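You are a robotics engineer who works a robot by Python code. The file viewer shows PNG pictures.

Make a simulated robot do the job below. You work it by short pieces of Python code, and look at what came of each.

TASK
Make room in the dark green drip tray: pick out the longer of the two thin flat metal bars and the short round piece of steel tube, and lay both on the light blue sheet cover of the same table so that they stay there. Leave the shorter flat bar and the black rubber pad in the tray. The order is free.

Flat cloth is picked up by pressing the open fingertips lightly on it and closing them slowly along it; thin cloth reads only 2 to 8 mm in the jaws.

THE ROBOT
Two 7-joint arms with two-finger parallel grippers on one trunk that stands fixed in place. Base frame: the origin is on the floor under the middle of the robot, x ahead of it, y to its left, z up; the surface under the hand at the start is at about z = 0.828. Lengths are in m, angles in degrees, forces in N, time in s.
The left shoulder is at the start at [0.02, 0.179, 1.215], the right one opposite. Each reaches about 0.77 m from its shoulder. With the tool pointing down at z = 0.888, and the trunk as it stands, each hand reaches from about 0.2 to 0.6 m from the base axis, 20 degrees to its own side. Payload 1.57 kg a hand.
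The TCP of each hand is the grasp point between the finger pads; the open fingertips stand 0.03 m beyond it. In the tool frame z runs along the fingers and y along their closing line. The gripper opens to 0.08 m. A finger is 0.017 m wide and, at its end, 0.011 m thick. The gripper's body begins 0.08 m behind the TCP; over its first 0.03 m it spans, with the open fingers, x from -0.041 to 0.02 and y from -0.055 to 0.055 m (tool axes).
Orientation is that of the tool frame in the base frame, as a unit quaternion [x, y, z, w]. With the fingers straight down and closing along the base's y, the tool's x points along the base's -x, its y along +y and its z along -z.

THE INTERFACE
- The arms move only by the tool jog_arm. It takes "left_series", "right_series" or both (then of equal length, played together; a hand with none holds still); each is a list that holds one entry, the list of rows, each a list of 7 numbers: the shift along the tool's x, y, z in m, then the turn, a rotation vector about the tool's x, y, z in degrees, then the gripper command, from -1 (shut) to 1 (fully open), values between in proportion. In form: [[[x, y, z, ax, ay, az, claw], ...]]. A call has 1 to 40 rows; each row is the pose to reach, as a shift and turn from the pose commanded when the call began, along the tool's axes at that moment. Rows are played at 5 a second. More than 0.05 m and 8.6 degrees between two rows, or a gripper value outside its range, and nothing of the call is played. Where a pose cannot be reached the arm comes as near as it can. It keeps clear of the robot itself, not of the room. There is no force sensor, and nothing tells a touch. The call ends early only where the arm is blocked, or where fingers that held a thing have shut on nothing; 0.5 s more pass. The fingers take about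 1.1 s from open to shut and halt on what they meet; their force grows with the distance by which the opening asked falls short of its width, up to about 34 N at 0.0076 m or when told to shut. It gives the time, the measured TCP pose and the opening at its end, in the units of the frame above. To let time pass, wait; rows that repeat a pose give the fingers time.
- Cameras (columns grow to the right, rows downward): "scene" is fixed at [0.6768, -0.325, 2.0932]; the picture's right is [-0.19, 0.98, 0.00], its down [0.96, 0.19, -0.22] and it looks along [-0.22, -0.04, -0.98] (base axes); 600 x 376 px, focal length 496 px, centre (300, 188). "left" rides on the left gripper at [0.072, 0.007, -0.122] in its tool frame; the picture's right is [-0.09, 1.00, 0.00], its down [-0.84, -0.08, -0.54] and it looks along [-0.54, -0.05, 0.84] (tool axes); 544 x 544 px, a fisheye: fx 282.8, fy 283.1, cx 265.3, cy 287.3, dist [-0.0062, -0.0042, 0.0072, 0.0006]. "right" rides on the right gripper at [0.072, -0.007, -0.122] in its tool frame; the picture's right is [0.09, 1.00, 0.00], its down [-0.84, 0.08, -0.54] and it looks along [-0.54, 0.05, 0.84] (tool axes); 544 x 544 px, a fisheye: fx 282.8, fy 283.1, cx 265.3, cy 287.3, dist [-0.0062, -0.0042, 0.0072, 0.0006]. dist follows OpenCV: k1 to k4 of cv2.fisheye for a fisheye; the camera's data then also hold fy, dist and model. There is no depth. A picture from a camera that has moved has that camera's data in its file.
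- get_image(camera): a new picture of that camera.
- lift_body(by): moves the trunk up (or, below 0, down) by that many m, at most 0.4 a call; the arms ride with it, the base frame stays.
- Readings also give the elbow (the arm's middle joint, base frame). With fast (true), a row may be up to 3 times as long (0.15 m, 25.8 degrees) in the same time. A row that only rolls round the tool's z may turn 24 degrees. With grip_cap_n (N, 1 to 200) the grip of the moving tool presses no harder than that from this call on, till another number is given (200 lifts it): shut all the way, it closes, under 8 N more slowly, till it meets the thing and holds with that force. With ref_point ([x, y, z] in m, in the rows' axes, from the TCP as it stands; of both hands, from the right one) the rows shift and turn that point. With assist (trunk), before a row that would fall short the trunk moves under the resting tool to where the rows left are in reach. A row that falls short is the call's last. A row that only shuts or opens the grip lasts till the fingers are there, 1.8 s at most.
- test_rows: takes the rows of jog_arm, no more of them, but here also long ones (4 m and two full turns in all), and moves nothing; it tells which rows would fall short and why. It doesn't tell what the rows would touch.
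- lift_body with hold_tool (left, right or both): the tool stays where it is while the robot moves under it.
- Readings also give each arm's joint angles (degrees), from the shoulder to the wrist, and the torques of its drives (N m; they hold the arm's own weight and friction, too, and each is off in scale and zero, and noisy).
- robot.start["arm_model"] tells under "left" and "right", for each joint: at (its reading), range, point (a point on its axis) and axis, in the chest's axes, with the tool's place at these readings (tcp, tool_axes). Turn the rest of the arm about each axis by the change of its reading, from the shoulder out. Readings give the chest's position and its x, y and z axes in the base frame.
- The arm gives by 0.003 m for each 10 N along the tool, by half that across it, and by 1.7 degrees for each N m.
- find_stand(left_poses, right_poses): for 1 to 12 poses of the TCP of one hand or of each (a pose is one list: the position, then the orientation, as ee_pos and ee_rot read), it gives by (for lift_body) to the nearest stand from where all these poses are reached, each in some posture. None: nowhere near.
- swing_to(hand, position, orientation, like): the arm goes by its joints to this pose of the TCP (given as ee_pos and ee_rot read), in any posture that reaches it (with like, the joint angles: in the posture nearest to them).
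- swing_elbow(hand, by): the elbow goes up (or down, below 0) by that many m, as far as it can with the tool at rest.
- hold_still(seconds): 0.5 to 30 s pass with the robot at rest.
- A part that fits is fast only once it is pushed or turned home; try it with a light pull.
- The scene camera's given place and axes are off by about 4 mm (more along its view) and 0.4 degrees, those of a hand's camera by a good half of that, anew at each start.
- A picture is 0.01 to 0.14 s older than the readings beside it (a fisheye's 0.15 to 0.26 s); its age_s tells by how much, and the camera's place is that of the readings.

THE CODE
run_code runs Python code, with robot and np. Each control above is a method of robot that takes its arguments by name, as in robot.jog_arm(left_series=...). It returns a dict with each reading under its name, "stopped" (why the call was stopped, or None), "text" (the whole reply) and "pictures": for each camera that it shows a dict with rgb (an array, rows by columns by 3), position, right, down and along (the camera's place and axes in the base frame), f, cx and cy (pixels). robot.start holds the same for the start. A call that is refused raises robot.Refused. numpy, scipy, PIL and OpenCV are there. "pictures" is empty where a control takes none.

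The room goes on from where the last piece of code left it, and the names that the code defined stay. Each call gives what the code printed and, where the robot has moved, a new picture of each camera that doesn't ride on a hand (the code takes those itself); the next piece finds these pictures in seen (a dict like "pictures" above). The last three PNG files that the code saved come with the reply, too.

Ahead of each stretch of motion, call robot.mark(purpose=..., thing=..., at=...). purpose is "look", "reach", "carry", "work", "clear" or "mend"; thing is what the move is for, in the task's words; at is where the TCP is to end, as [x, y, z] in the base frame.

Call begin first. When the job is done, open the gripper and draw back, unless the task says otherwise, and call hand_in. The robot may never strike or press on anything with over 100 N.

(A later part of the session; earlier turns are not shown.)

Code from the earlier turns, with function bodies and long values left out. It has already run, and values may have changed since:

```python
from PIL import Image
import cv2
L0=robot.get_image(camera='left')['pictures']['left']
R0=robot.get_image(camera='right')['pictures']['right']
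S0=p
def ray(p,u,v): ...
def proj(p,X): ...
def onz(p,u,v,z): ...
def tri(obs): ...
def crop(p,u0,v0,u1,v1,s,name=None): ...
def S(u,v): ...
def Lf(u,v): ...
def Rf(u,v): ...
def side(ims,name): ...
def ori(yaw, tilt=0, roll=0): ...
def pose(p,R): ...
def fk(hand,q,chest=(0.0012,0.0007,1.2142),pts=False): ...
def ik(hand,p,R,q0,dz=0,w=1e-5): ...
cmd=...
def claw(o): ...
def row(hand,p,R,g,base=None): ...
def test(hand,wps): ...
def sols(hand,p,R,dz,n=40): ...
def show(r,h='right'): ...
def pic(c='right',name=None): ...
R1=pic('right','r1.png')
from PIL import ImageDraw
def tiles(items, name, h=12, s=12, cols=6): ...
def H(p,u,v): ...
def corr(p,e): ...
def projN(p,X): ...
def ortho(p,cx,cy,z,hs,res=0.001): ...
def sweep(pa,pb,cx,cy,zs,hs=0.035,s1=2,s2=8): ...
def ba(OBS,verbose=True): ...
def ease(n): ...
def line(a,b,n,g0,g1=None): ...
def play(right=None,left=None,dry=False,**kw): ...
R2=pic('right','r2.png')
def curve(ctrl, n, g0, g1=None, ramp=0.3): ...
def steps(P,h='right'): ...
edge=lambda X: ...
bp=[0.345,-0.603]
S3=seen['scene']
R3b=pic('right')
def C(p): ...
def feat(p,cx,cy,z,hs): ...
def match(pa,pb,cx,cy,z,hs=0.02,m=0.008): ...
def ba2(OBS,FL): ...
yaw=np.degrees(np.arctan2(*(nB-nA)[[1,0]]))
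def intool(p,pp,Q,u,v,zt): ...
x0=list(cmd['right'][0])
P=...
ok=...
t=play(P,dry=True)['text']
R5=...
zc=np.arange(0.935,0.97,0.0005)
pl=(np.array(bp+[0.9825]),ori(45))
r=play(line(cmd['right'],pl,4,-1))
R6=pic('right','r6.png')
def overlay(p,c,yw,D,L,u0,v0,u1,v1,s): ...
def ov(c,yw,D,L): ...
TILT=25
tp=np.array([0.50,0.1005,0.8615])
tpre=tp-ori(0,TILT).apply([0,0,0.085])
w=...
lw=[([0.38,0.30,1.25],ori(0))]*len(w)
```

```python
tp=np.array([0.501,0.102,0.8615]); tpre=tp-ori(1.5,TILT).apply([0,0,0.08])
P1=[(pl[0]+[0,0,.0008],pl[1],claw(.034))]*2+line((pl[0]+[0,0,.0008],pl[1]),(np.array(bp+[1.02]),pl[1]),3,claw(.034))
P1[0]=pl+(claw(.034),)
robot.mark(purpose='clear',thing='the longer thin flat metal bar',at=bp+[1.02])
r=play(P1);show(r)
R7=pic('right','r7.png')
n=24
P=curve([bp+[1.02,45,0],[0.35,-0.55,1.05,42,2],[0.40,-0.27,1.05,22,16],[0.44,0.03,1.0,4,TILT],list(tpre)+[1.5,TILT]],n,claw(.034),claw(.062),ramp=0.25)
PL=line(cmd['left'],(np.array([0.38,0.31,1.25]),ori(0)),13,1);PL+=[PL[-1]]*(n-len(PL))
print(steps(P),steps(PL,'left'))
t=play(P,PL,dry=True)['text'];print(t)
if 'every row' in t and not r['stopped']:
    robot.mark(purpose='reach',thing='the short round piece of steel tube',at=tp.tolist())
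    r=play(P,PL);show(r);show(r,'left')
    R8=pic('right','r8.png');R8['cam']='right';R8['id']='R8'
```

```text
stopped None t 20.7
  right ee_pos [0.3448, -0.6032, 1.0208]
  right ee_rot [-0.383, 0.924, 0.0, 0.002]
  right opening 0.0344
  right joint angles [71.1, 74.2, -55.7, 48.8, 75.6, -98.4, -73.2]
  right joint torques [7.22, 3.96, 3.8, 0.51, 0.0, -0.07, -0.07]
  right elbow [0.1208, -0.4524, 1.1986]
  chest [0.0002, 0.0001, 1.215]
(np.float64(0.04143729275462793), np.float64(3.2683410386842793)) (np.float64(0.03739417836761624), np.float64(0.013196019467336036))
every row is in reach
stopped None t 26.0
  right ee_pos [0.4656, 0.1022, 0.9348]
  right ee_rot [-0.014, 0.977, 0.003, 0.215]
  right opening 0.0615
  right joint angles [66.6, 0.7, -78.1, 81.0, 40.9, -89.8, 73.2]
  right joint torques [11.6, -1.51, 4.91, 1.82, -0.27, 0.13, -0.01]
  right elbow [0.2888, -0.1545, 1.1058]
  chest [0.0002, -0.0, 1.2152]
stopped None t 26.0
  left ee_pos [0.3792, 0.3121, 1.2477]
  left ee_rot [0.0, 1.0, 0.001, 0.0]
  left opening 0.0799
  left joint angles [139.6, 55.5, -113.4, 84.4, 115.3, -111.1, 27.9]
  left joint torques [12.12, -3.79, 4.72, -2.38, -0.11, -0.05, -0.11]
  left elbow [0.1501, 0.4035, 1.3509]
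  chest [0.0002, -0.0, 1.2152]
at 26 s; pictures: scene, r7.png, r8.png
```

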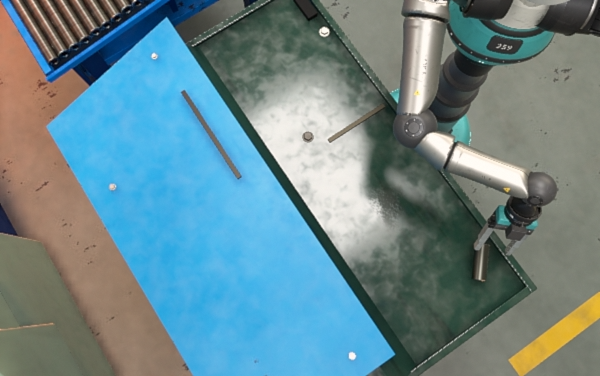

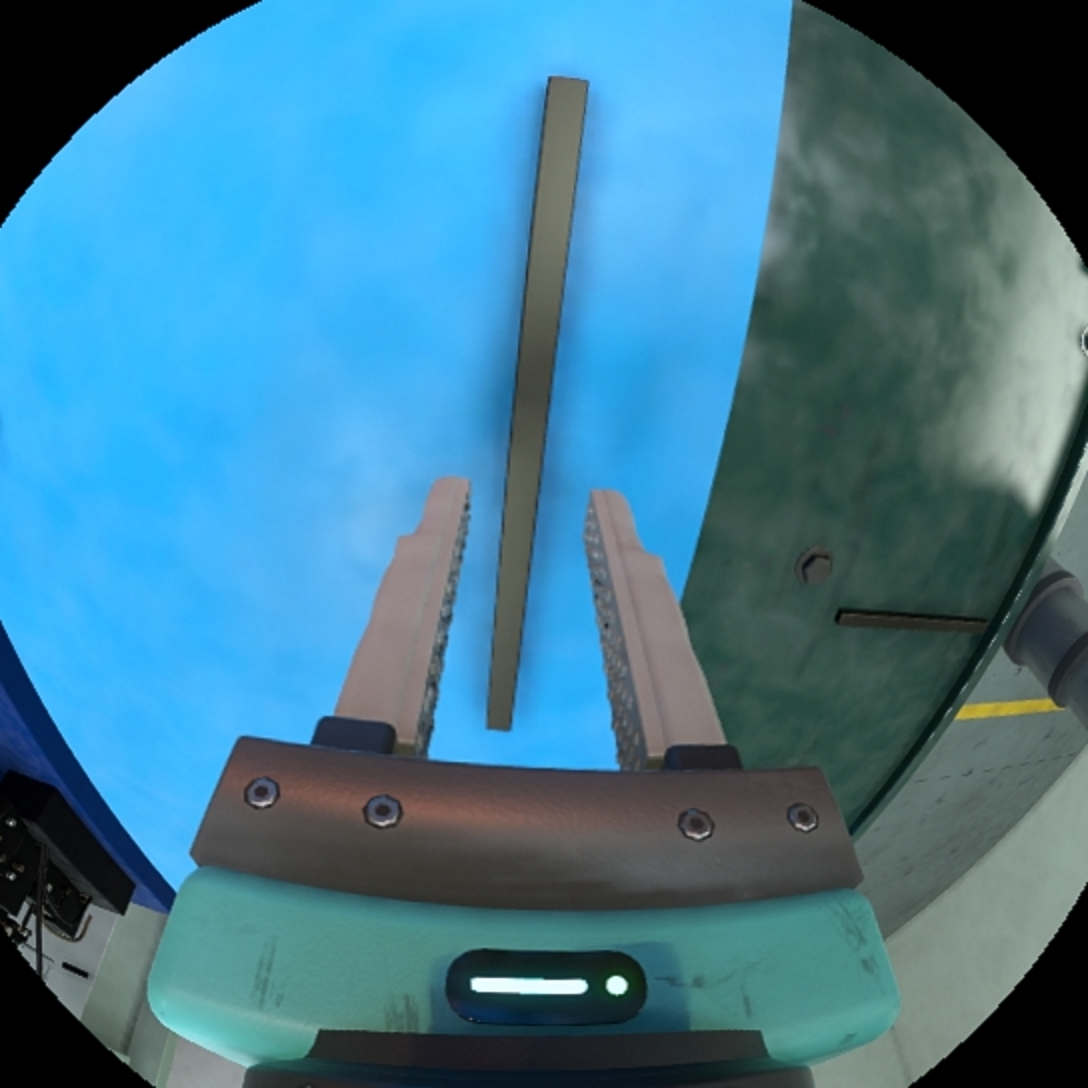

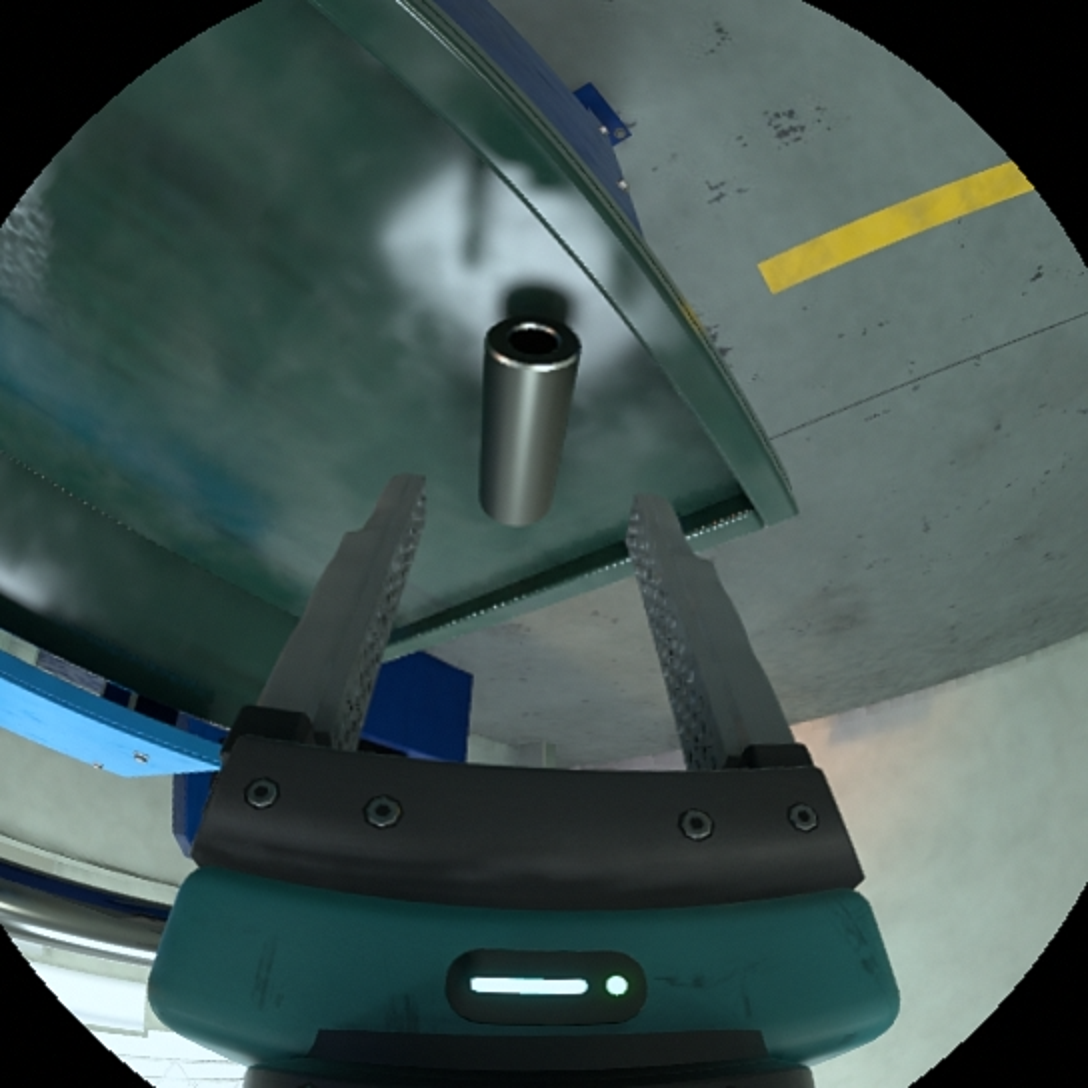

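```python
c=[0.5085,0.102,0.8425];yw=1.5;D=.033;L=.09
side([overlay(R8,c,yw,D,L,225,145,305,275,8),overlay(L0,c,yw,D,L,305,165,350,230,8),overlay(R1,c,yw,D,L,425,340,485,410,7)],'a.png')
```

```text
at 26 s; pictures: a.png
```

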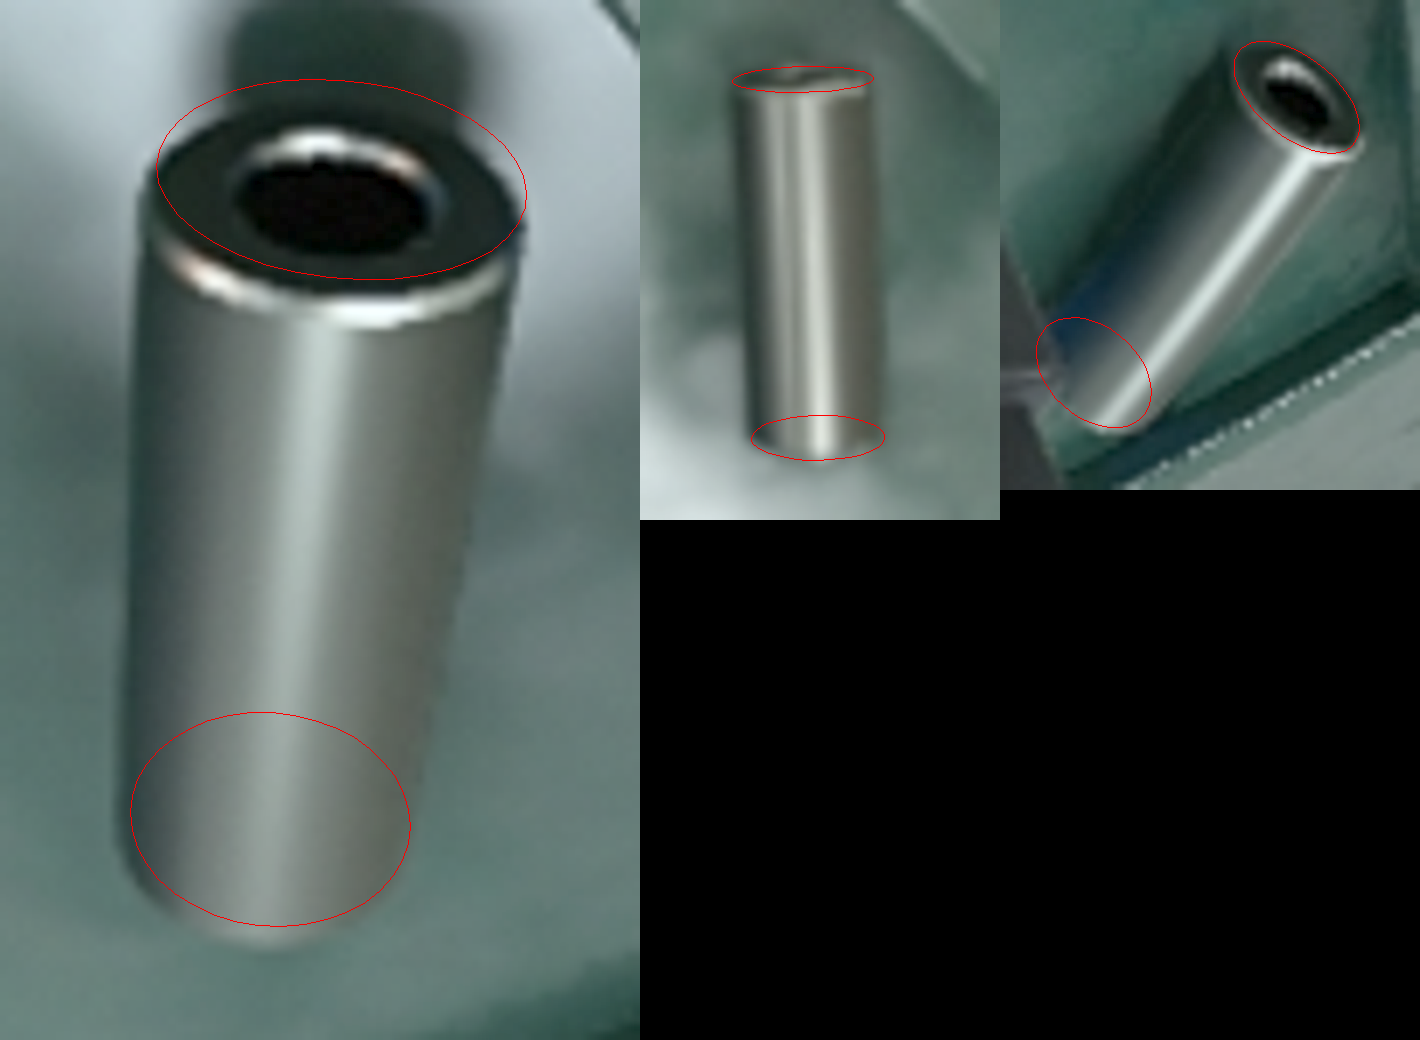

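```python
gt=(np.array([0.5028,0.1012,0.8605]),ori(1.5,TILT))
P=line(cmd['right'],gt,7,claw(.062),claw(.056))+[gt+(claw(.056),),gt+(-1,),gt+(-1,)]
r=play(P);show(r);rg_t=r
R9=pic('right','r9.png');R9['cam']='right';print(R9['position'])
tq=[0.555,-0.465]
PC=curve([list(gt[0])+[1.5,TILT],[0.495,0.10,0.93,1.5,TILT],[0.47,0.0,1.0,-6,TILT],[0.49,-0.22,1.035,-27,TILT],[0.545,-0.43,1.035,-43,TILT],tq+[1.025,-45,TILT],tq+[1.003,-45,TILT]],26,-1,ramp=0.25)
print(steps(PC))
for p,R,g in PC: print(p.round(3),round(edge(p),3))
print(play(PC+[(np.array(tq+[.985]),ori(-45,TILT),-1)],dry=True)['text'])
```

```text
stopped None t 28.7
  right ee_pos [0.5031, 0.1008, 0.8629]
  right ee_rot [-0.013, 0.976, 0.003, 0.217]
  right opening 0.0349
  right joint angles [62.7, -3.5, -81.9, 62.4, 38.3, -75.0, 67.5]
  right joint torques [12.31, -2.31, 4.31, 1.82, -0.32, 0.19, -0.01]
  right elbow [0.2783, -0.1309, 1.0867]
  chest [0.0006, -0.0004, 1.2166]
[0.3866 0.0919 0.9411]
(np.float64(0.034042565935742994), np.float64(2.988354709330339))
[0.502 0.101 0.863] -0.315
[0.501 0.101 0.871] -0.315
[0.5   0.099 0.885] -0.315
[0.497 0.093 0.903] -0.313
[0.493 0.082 0.924] -0.308
[0.488 0.063 0.946] -0.298
[0.484 0.036 0.966] -0.282
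[0.481 0.006 0.981] -0.263
[ 0.479 -0.026  0.993] -0.242
[ 0.479 -0.058  1.003] -0.219
[ 0.48  -0.091  1.011] -0.195
[ 0.483 -0.123  1.017] -0.17
[ 0.487 -0.156  1.023] -0.144
[ 0.491 -0.189  1.026] -0.118
[ 0.497 -0.222  1.029] -0.091
[ 0.503 -0.255  1.032] -0.063
[ 0.51  -0.289  1.033] -0.034
[ 0.517 -0.322  1.034] -0.006
[ 0.526 -0.355  1.034] 0.023
[ 0.534 -0.387  1.033] 0.052
[ 0.541 -0.415  1.032] 0.077
[ 0.547 -0.438  1.029] 0.098
[ 0.552 -0.454  1.023] 0.113
[ 0.554 -0.463  1.014] 0.121
[ 0.555 -0.465  1.006] 0.122
[ 0.555 -0.465  1.003] 0.122
every row is in reach
at 29 s; pictures: scene, r9.png
```

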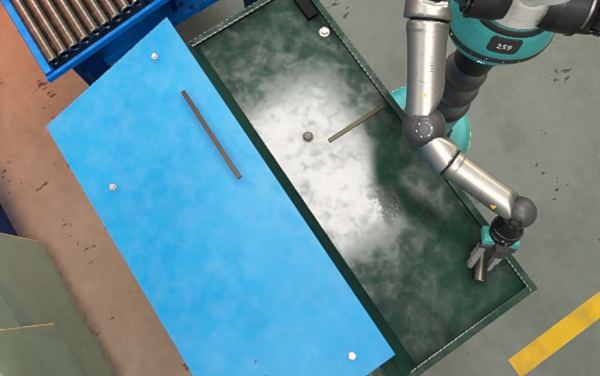

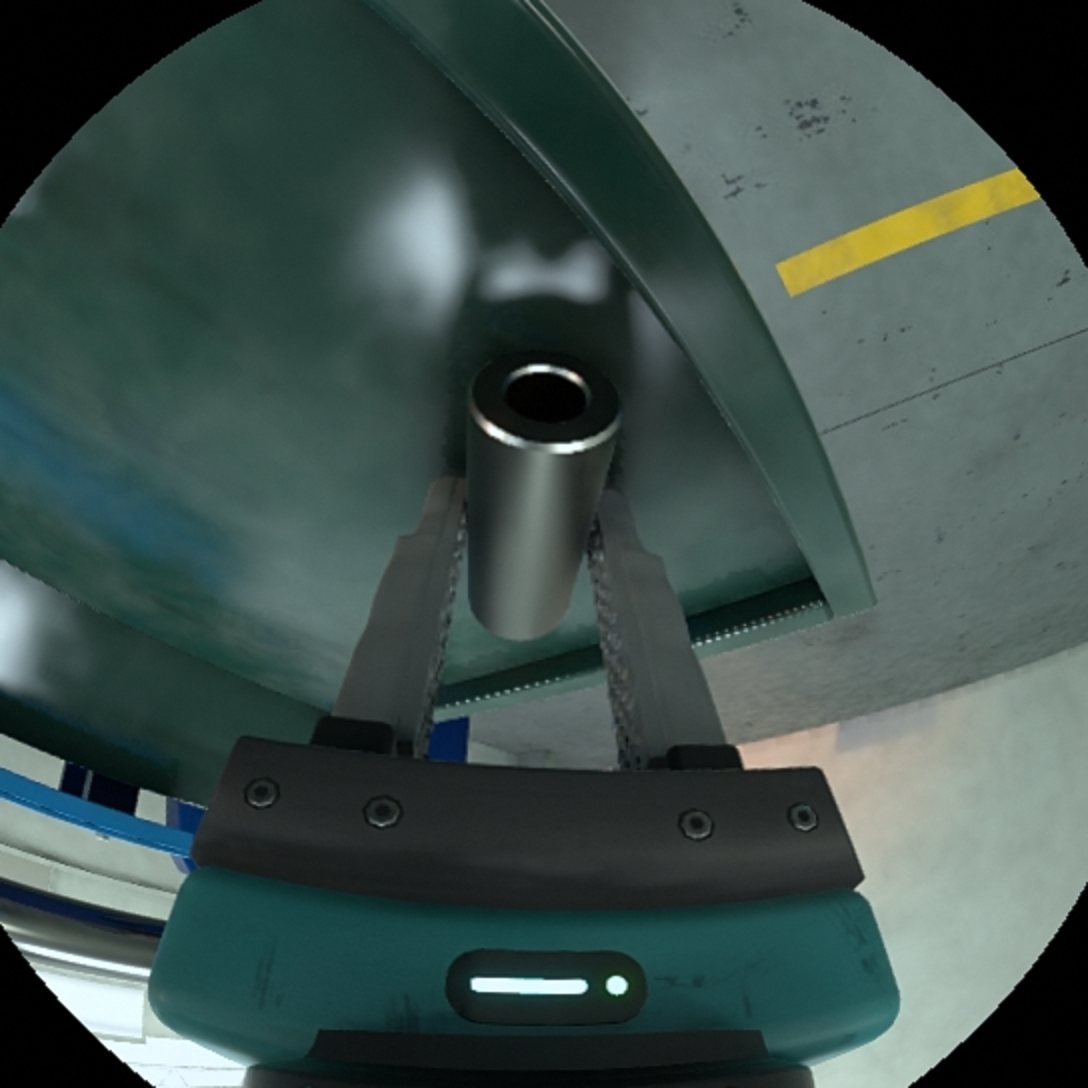

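```python
robot.mark(purpose='carry',thing='the short round piece of steel tube',at=tq+[0.987])
r=play(PC);show(r)
R10=pic('right','r10.png');R10['cam']='right';print(R10['position'])
side([crop(a,210,160,330,340,5) for a in (R9,R10)],'c.png')
```

```text
stopped None t 34.5
  right ee_pos [0.5555, -0.4644, 1.0034]
  right ee_rot [0.373, 0.902, -0.083, 0.2]
  right opening 0.0349
  right joint angles [72.0, 48.9, -57.6, 55.4, 51.3, -80.9, 46.8]
  right joint torques [14.84, 3.58, 5.27, 2.21, -0.5, 0.55, 0.0]
  right elbow [0.2259, -0.3806, 1.1658]
  chest [0.001, -0.0006, 1.2167]
[ 0.4683 -0.3858  1.0822]
at 34 s; pictures: scene, r10.png, c.png
```

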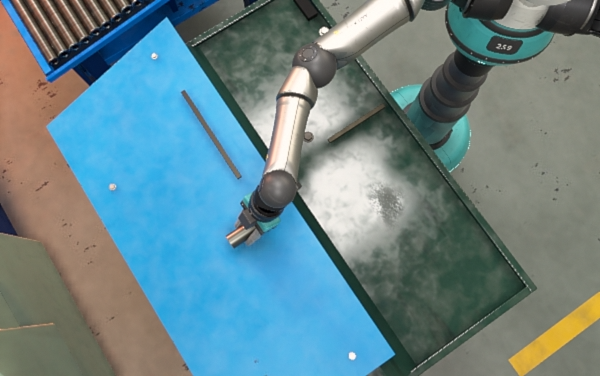

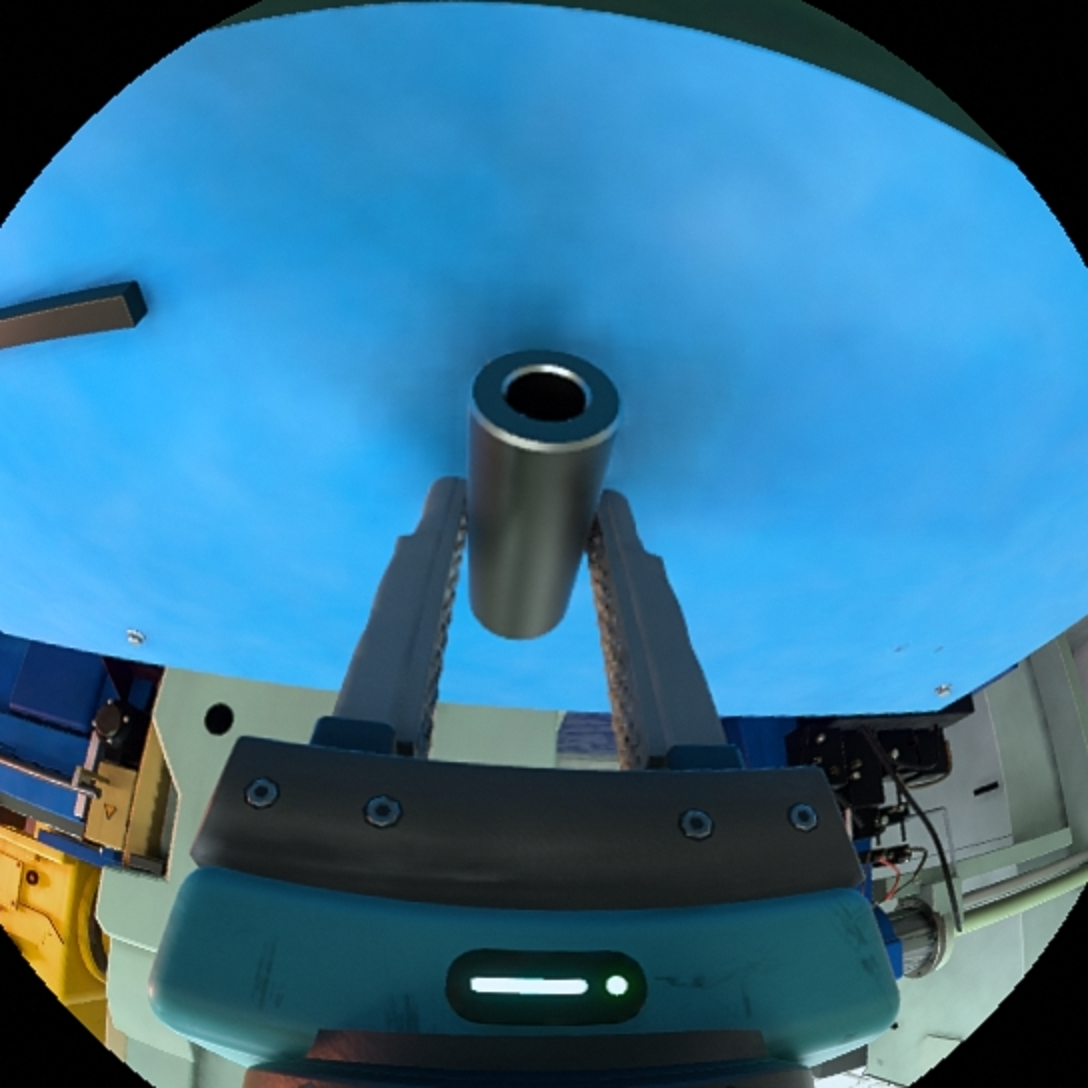

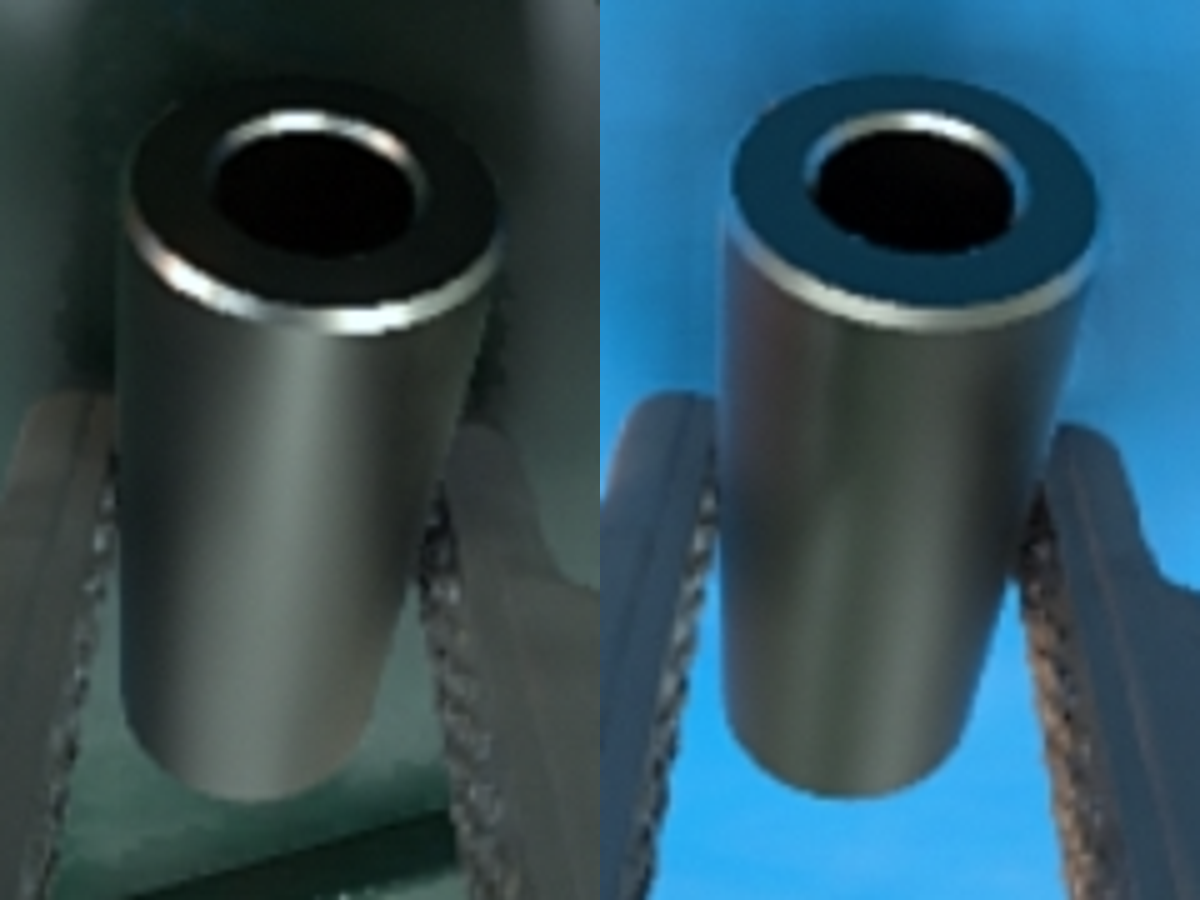

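```python
pt=(np.array(tq+[0.9872]),ori(-45,TILT))
r=play(line(cmd['right'],pt,5,-1));show(r)
R11=pic('right');print(R11['position'])
side([crop(a,190,130,350,350,4) for a in (R10,R11)],'c.png')
```

```text
stopped None t 35.7
  right ee_pos [0.5562, -0.4651, 0.9893]
  right ee_rot [0.373, 0.902, -0.084, 0.201]
  right opening 0.0349
  right joint angles [71.3, 48.9, -59.8, 54.8, 52.4, -78.3, 47.6]
  right joint torques [13.44, 3.51, 5.05, 1.76, -0.36, 0.39, 0.03]
  right elbow [0.2214, -0.3826, 1.1599]
  chest [0.0011, -0.0005, 1.2158]
[ 0.4674 -0.3851  1.0678]
at 36 s; pictures: scene, c.png
```

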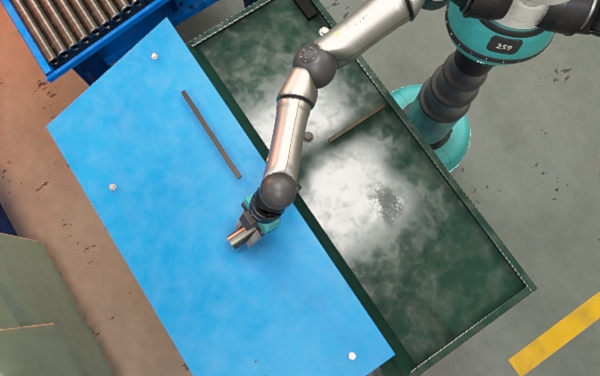

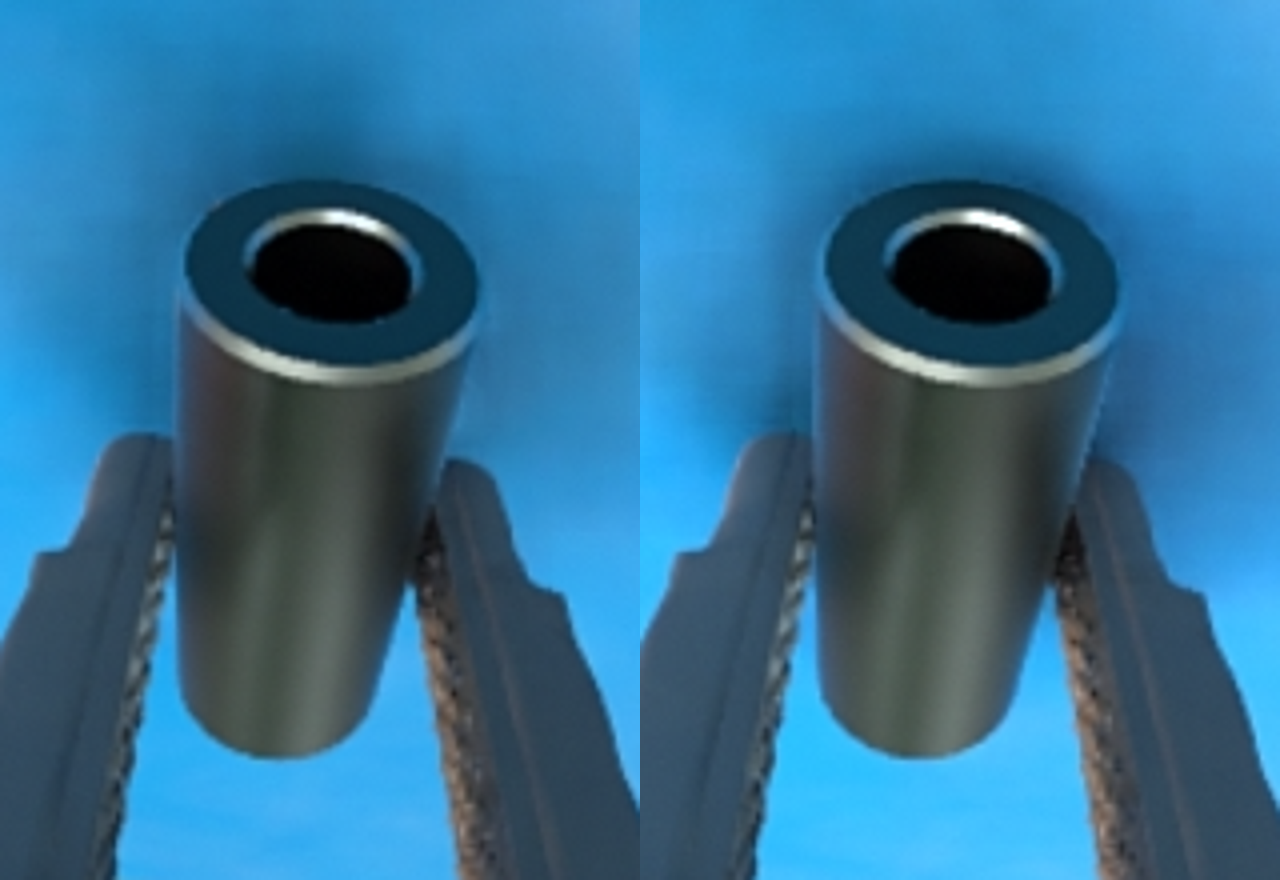

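```python
robot.mark(purpose='clear',thing='the short round piece of steel tube',at=[0.50,-0.41,1.11])
r=play([pt+(claw(.048),)]);show(r)
B1=pic('right')
r=robot.hold_still(seconds=1.0)
B2=pic('right')
side([crop(a,200,160,340,340,4) for a in (R11,B1,B2)],'c.png')
def shift(a,b,box=(245,178,300,215)):
    u0,v0,u1,v1=box;m=20
    M=cv2.matchTemplate(b['rgb'][v0-m:v1+m,u0-m:u1+m],a['rgb'][v0:v1,u0:u1],cv2.TM_CCOEFF_NORMED);i,j=np.unravel_index(M.argmax(),M.shape)
    di=.5*(M[i-1,j]-M[i+1,j])/(M[i-1,j]-2*M[i,j]+M[i+1,j]);dj=.5*(M[i,j-1]-M[i,j+1])/(M[i,j-1]-2*M[i,j]+M[i,j+1])
    return round(j+dj-m,2),round(i+di-m,2)
print(shift(R11,B1),shift(R11,B2))
```

```text
stopped None t 36.3
  right ee_pos [0.5557, -0.4653, 0.988]
  right ee_rot [0.372, 0.902, -0.083, 0.201]
  right opening 0.0476
  right joint angles [71.2, 48.9, -59.7, 54.7, 52.3, -78.2, 47.6]
  right joint torques [11.81, 2.72, 3.86, 1.46, -0.2, 0.22, -0.01]
  right elbow [0.2264, -0.3816, 1.1637]
  chest [0.0009, -0.0003, 1.2157]
(np.float64(0.4), np.float64(-0.24)) (np.float64(0.43), np.float64(1.54))
at 37 s; pictures: scene, c.png
```

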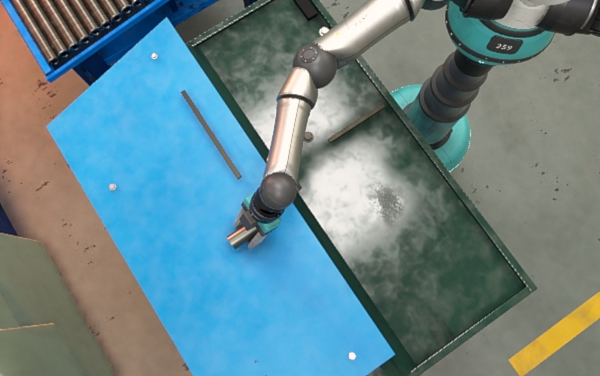

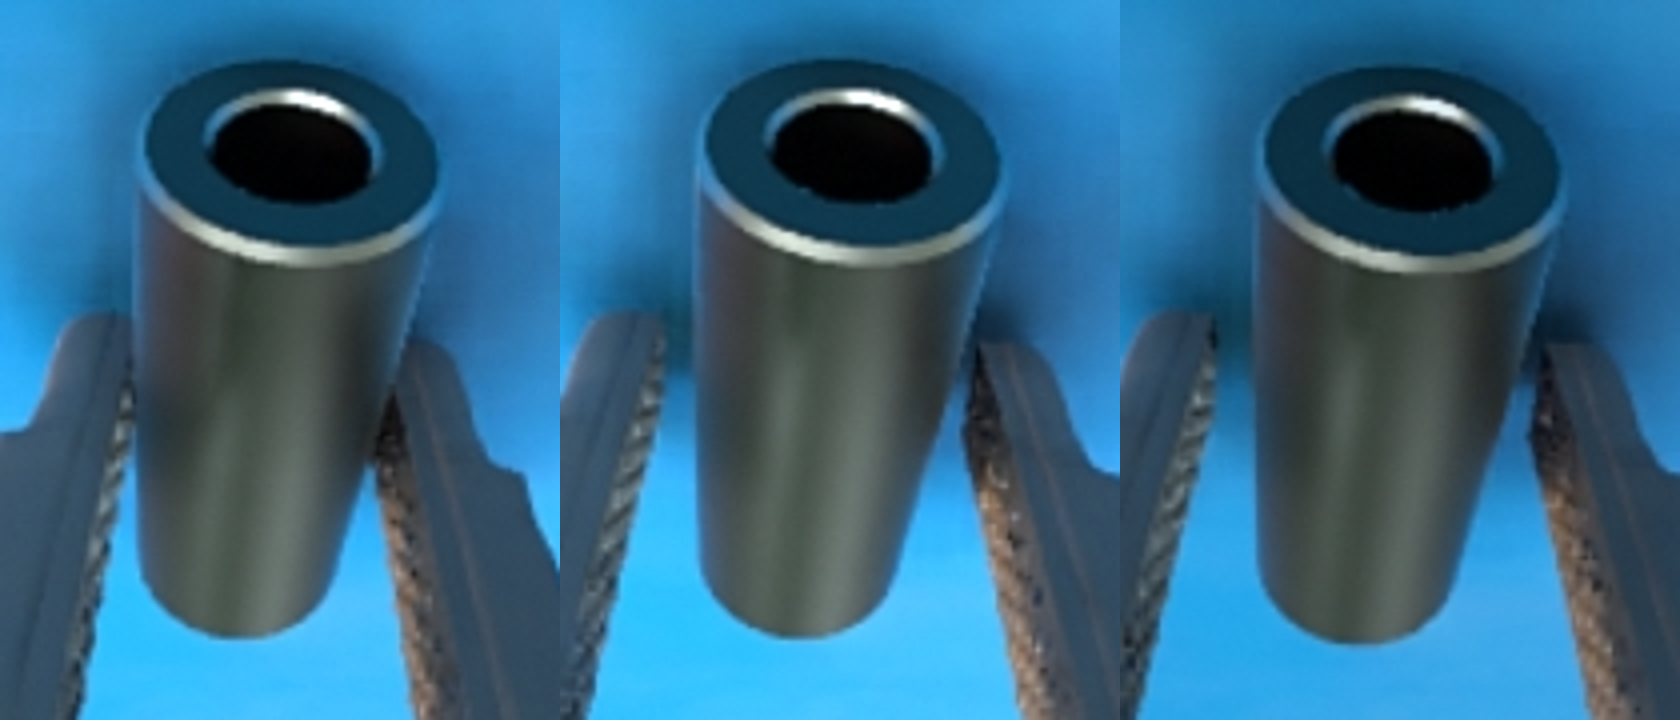

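```python
b=pt[0]-pt[1].apply([0,0,0.07])
P=curve([list(pt[0])+[-45,TILT],list(b)+[-45,TILT],[0.50,-0.41,1.11,-45,TILT]],8,claw(.055),1,ramp=0.4)
print(steps(P))
r=play(P);show(r)
F1=pic('right');r=robot.hold_still(seconds=2.0);F2=pic('right','f.png');SF=pic('scene','sf.png')
F2['cam']='right';u,v=proj(C(F2),[0.5285,-0.4385,0.971]).astype(int)
print(u,v,shift(F1,F2,(u-25,v-15,u+25,v+50)))
print('short bar',shift(S0,SF,(325,128,345,146)))
```

```text
(np.float64(0.030174487709890088), np.float64(6.770361816074776e-15))
stopped None t 39.3
  right ee_pos [0.4992, -0.4107, 1.1117]
  right ee_rot [0.372, 0.903, -0.081, 0.202]
  right opening 0.0798
  right joint angles [79.1, 57.9, -56.2, 83.2, 57.3, -101.6, 59.3]
  right joint torques [10.87, 1.81, 5.18, 0.28, -0.19, 0.09, -0.04]
  right elbow [0.193, -0.4165, 1.2009]
  chest [0.0009, -0.0001, 1.2158]
265 177 (np.float64(-0.46), np.float64(0.92))
short bar (np.float64(14.32), np.float64(-3.74))
at 41 s; pictures: scene, f.png, sf.png
```

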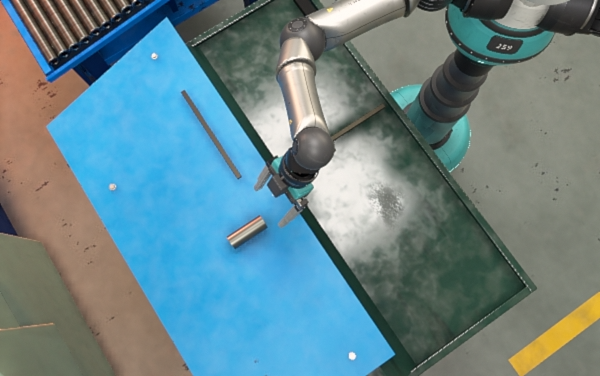

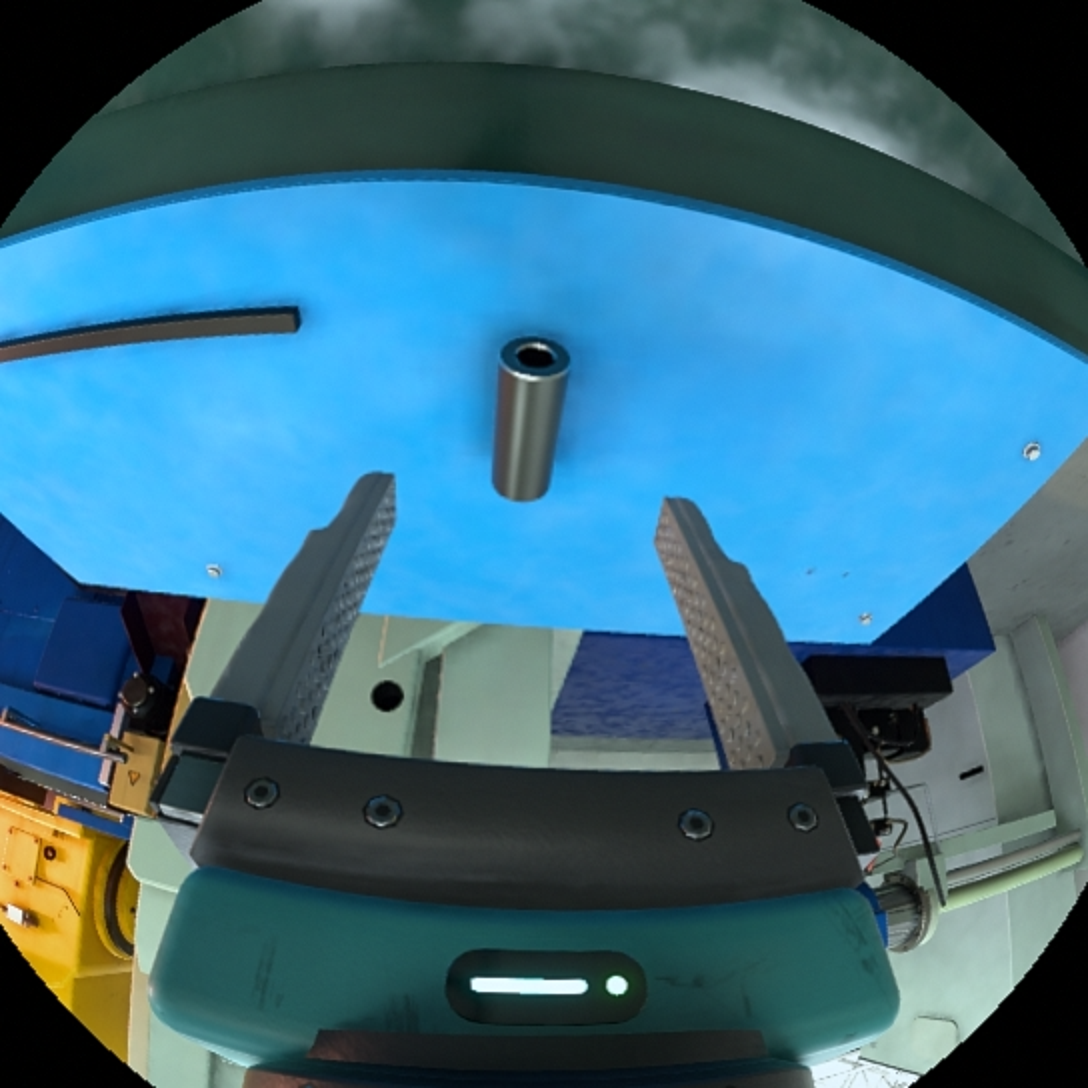

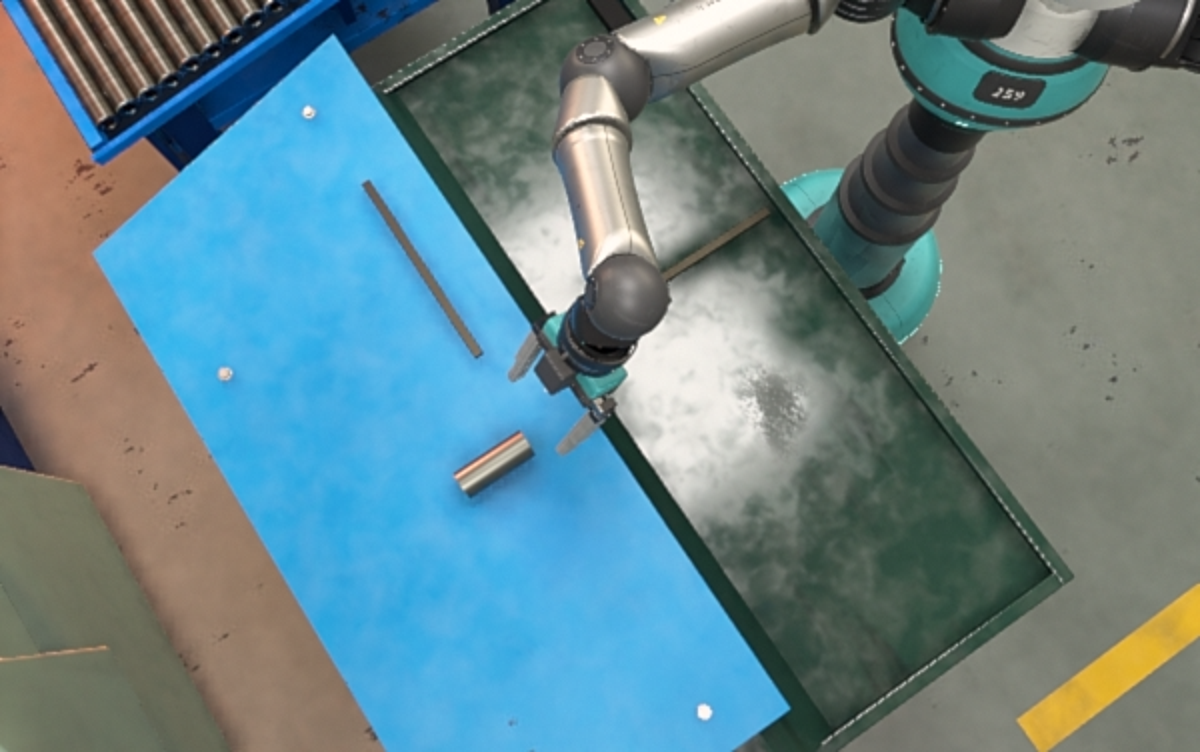

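```python
print('short bar free end',shift(S0,SF,(368,98,388,117)))
print('tube',shift(F1,F2,(240,162,290,227)),'bar end',shift(F1,F2,(125,145,160,175)))
side([crop(a,290,0,400,160,5) for a in (S0,S3,SF)],'c.png')
```

```text
short bar free end (np.float64(0.04), np.float64(-0.03))
tube (np.float64(-0.46), np.float64(0.92)) bar end (np.float64(-0.0), np.float64(0.85))
at 41 s; pictures: c.png
```

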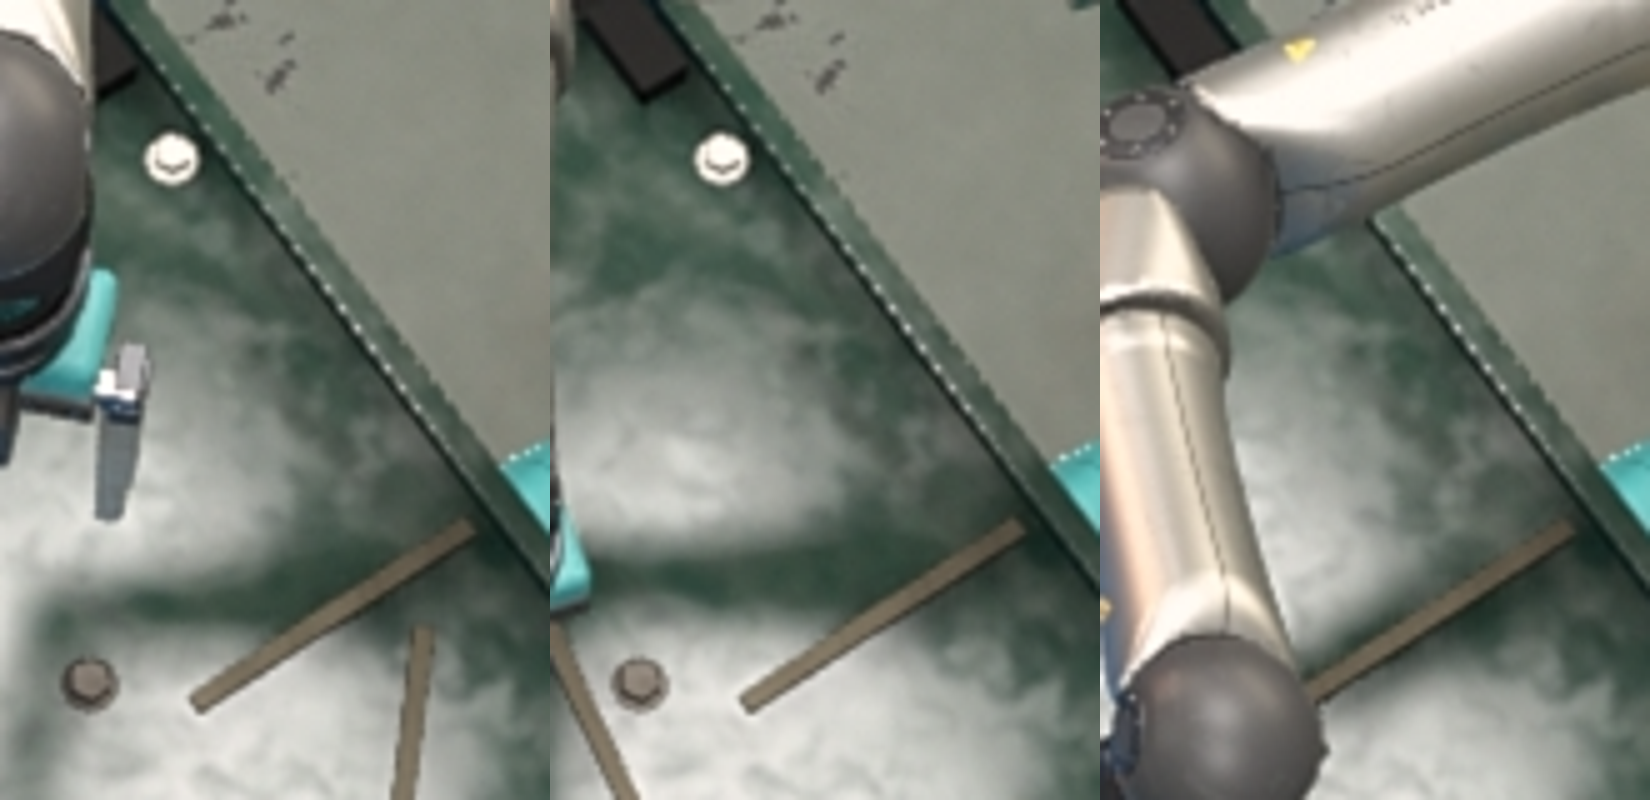

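```python
robot.hold_still(seconds=2.0);F3=pic('right')
print('tube',shift(F2,F3,(240,162,290,227)),'bar end',shift(F2,F3,(125,145,160,175)))
```

```text
tube (np.float64(0.06), np.float64(-0.04)) bar end (np.float64(-0.01), np.float64(-0.01))
at 43 s; pictures: scene
```

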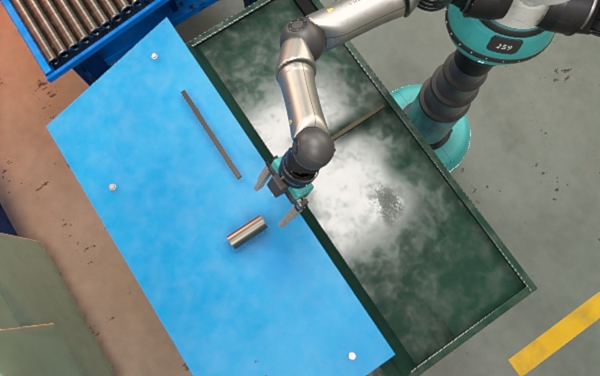

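Request:
hand_in()

```text
Handed in.
```

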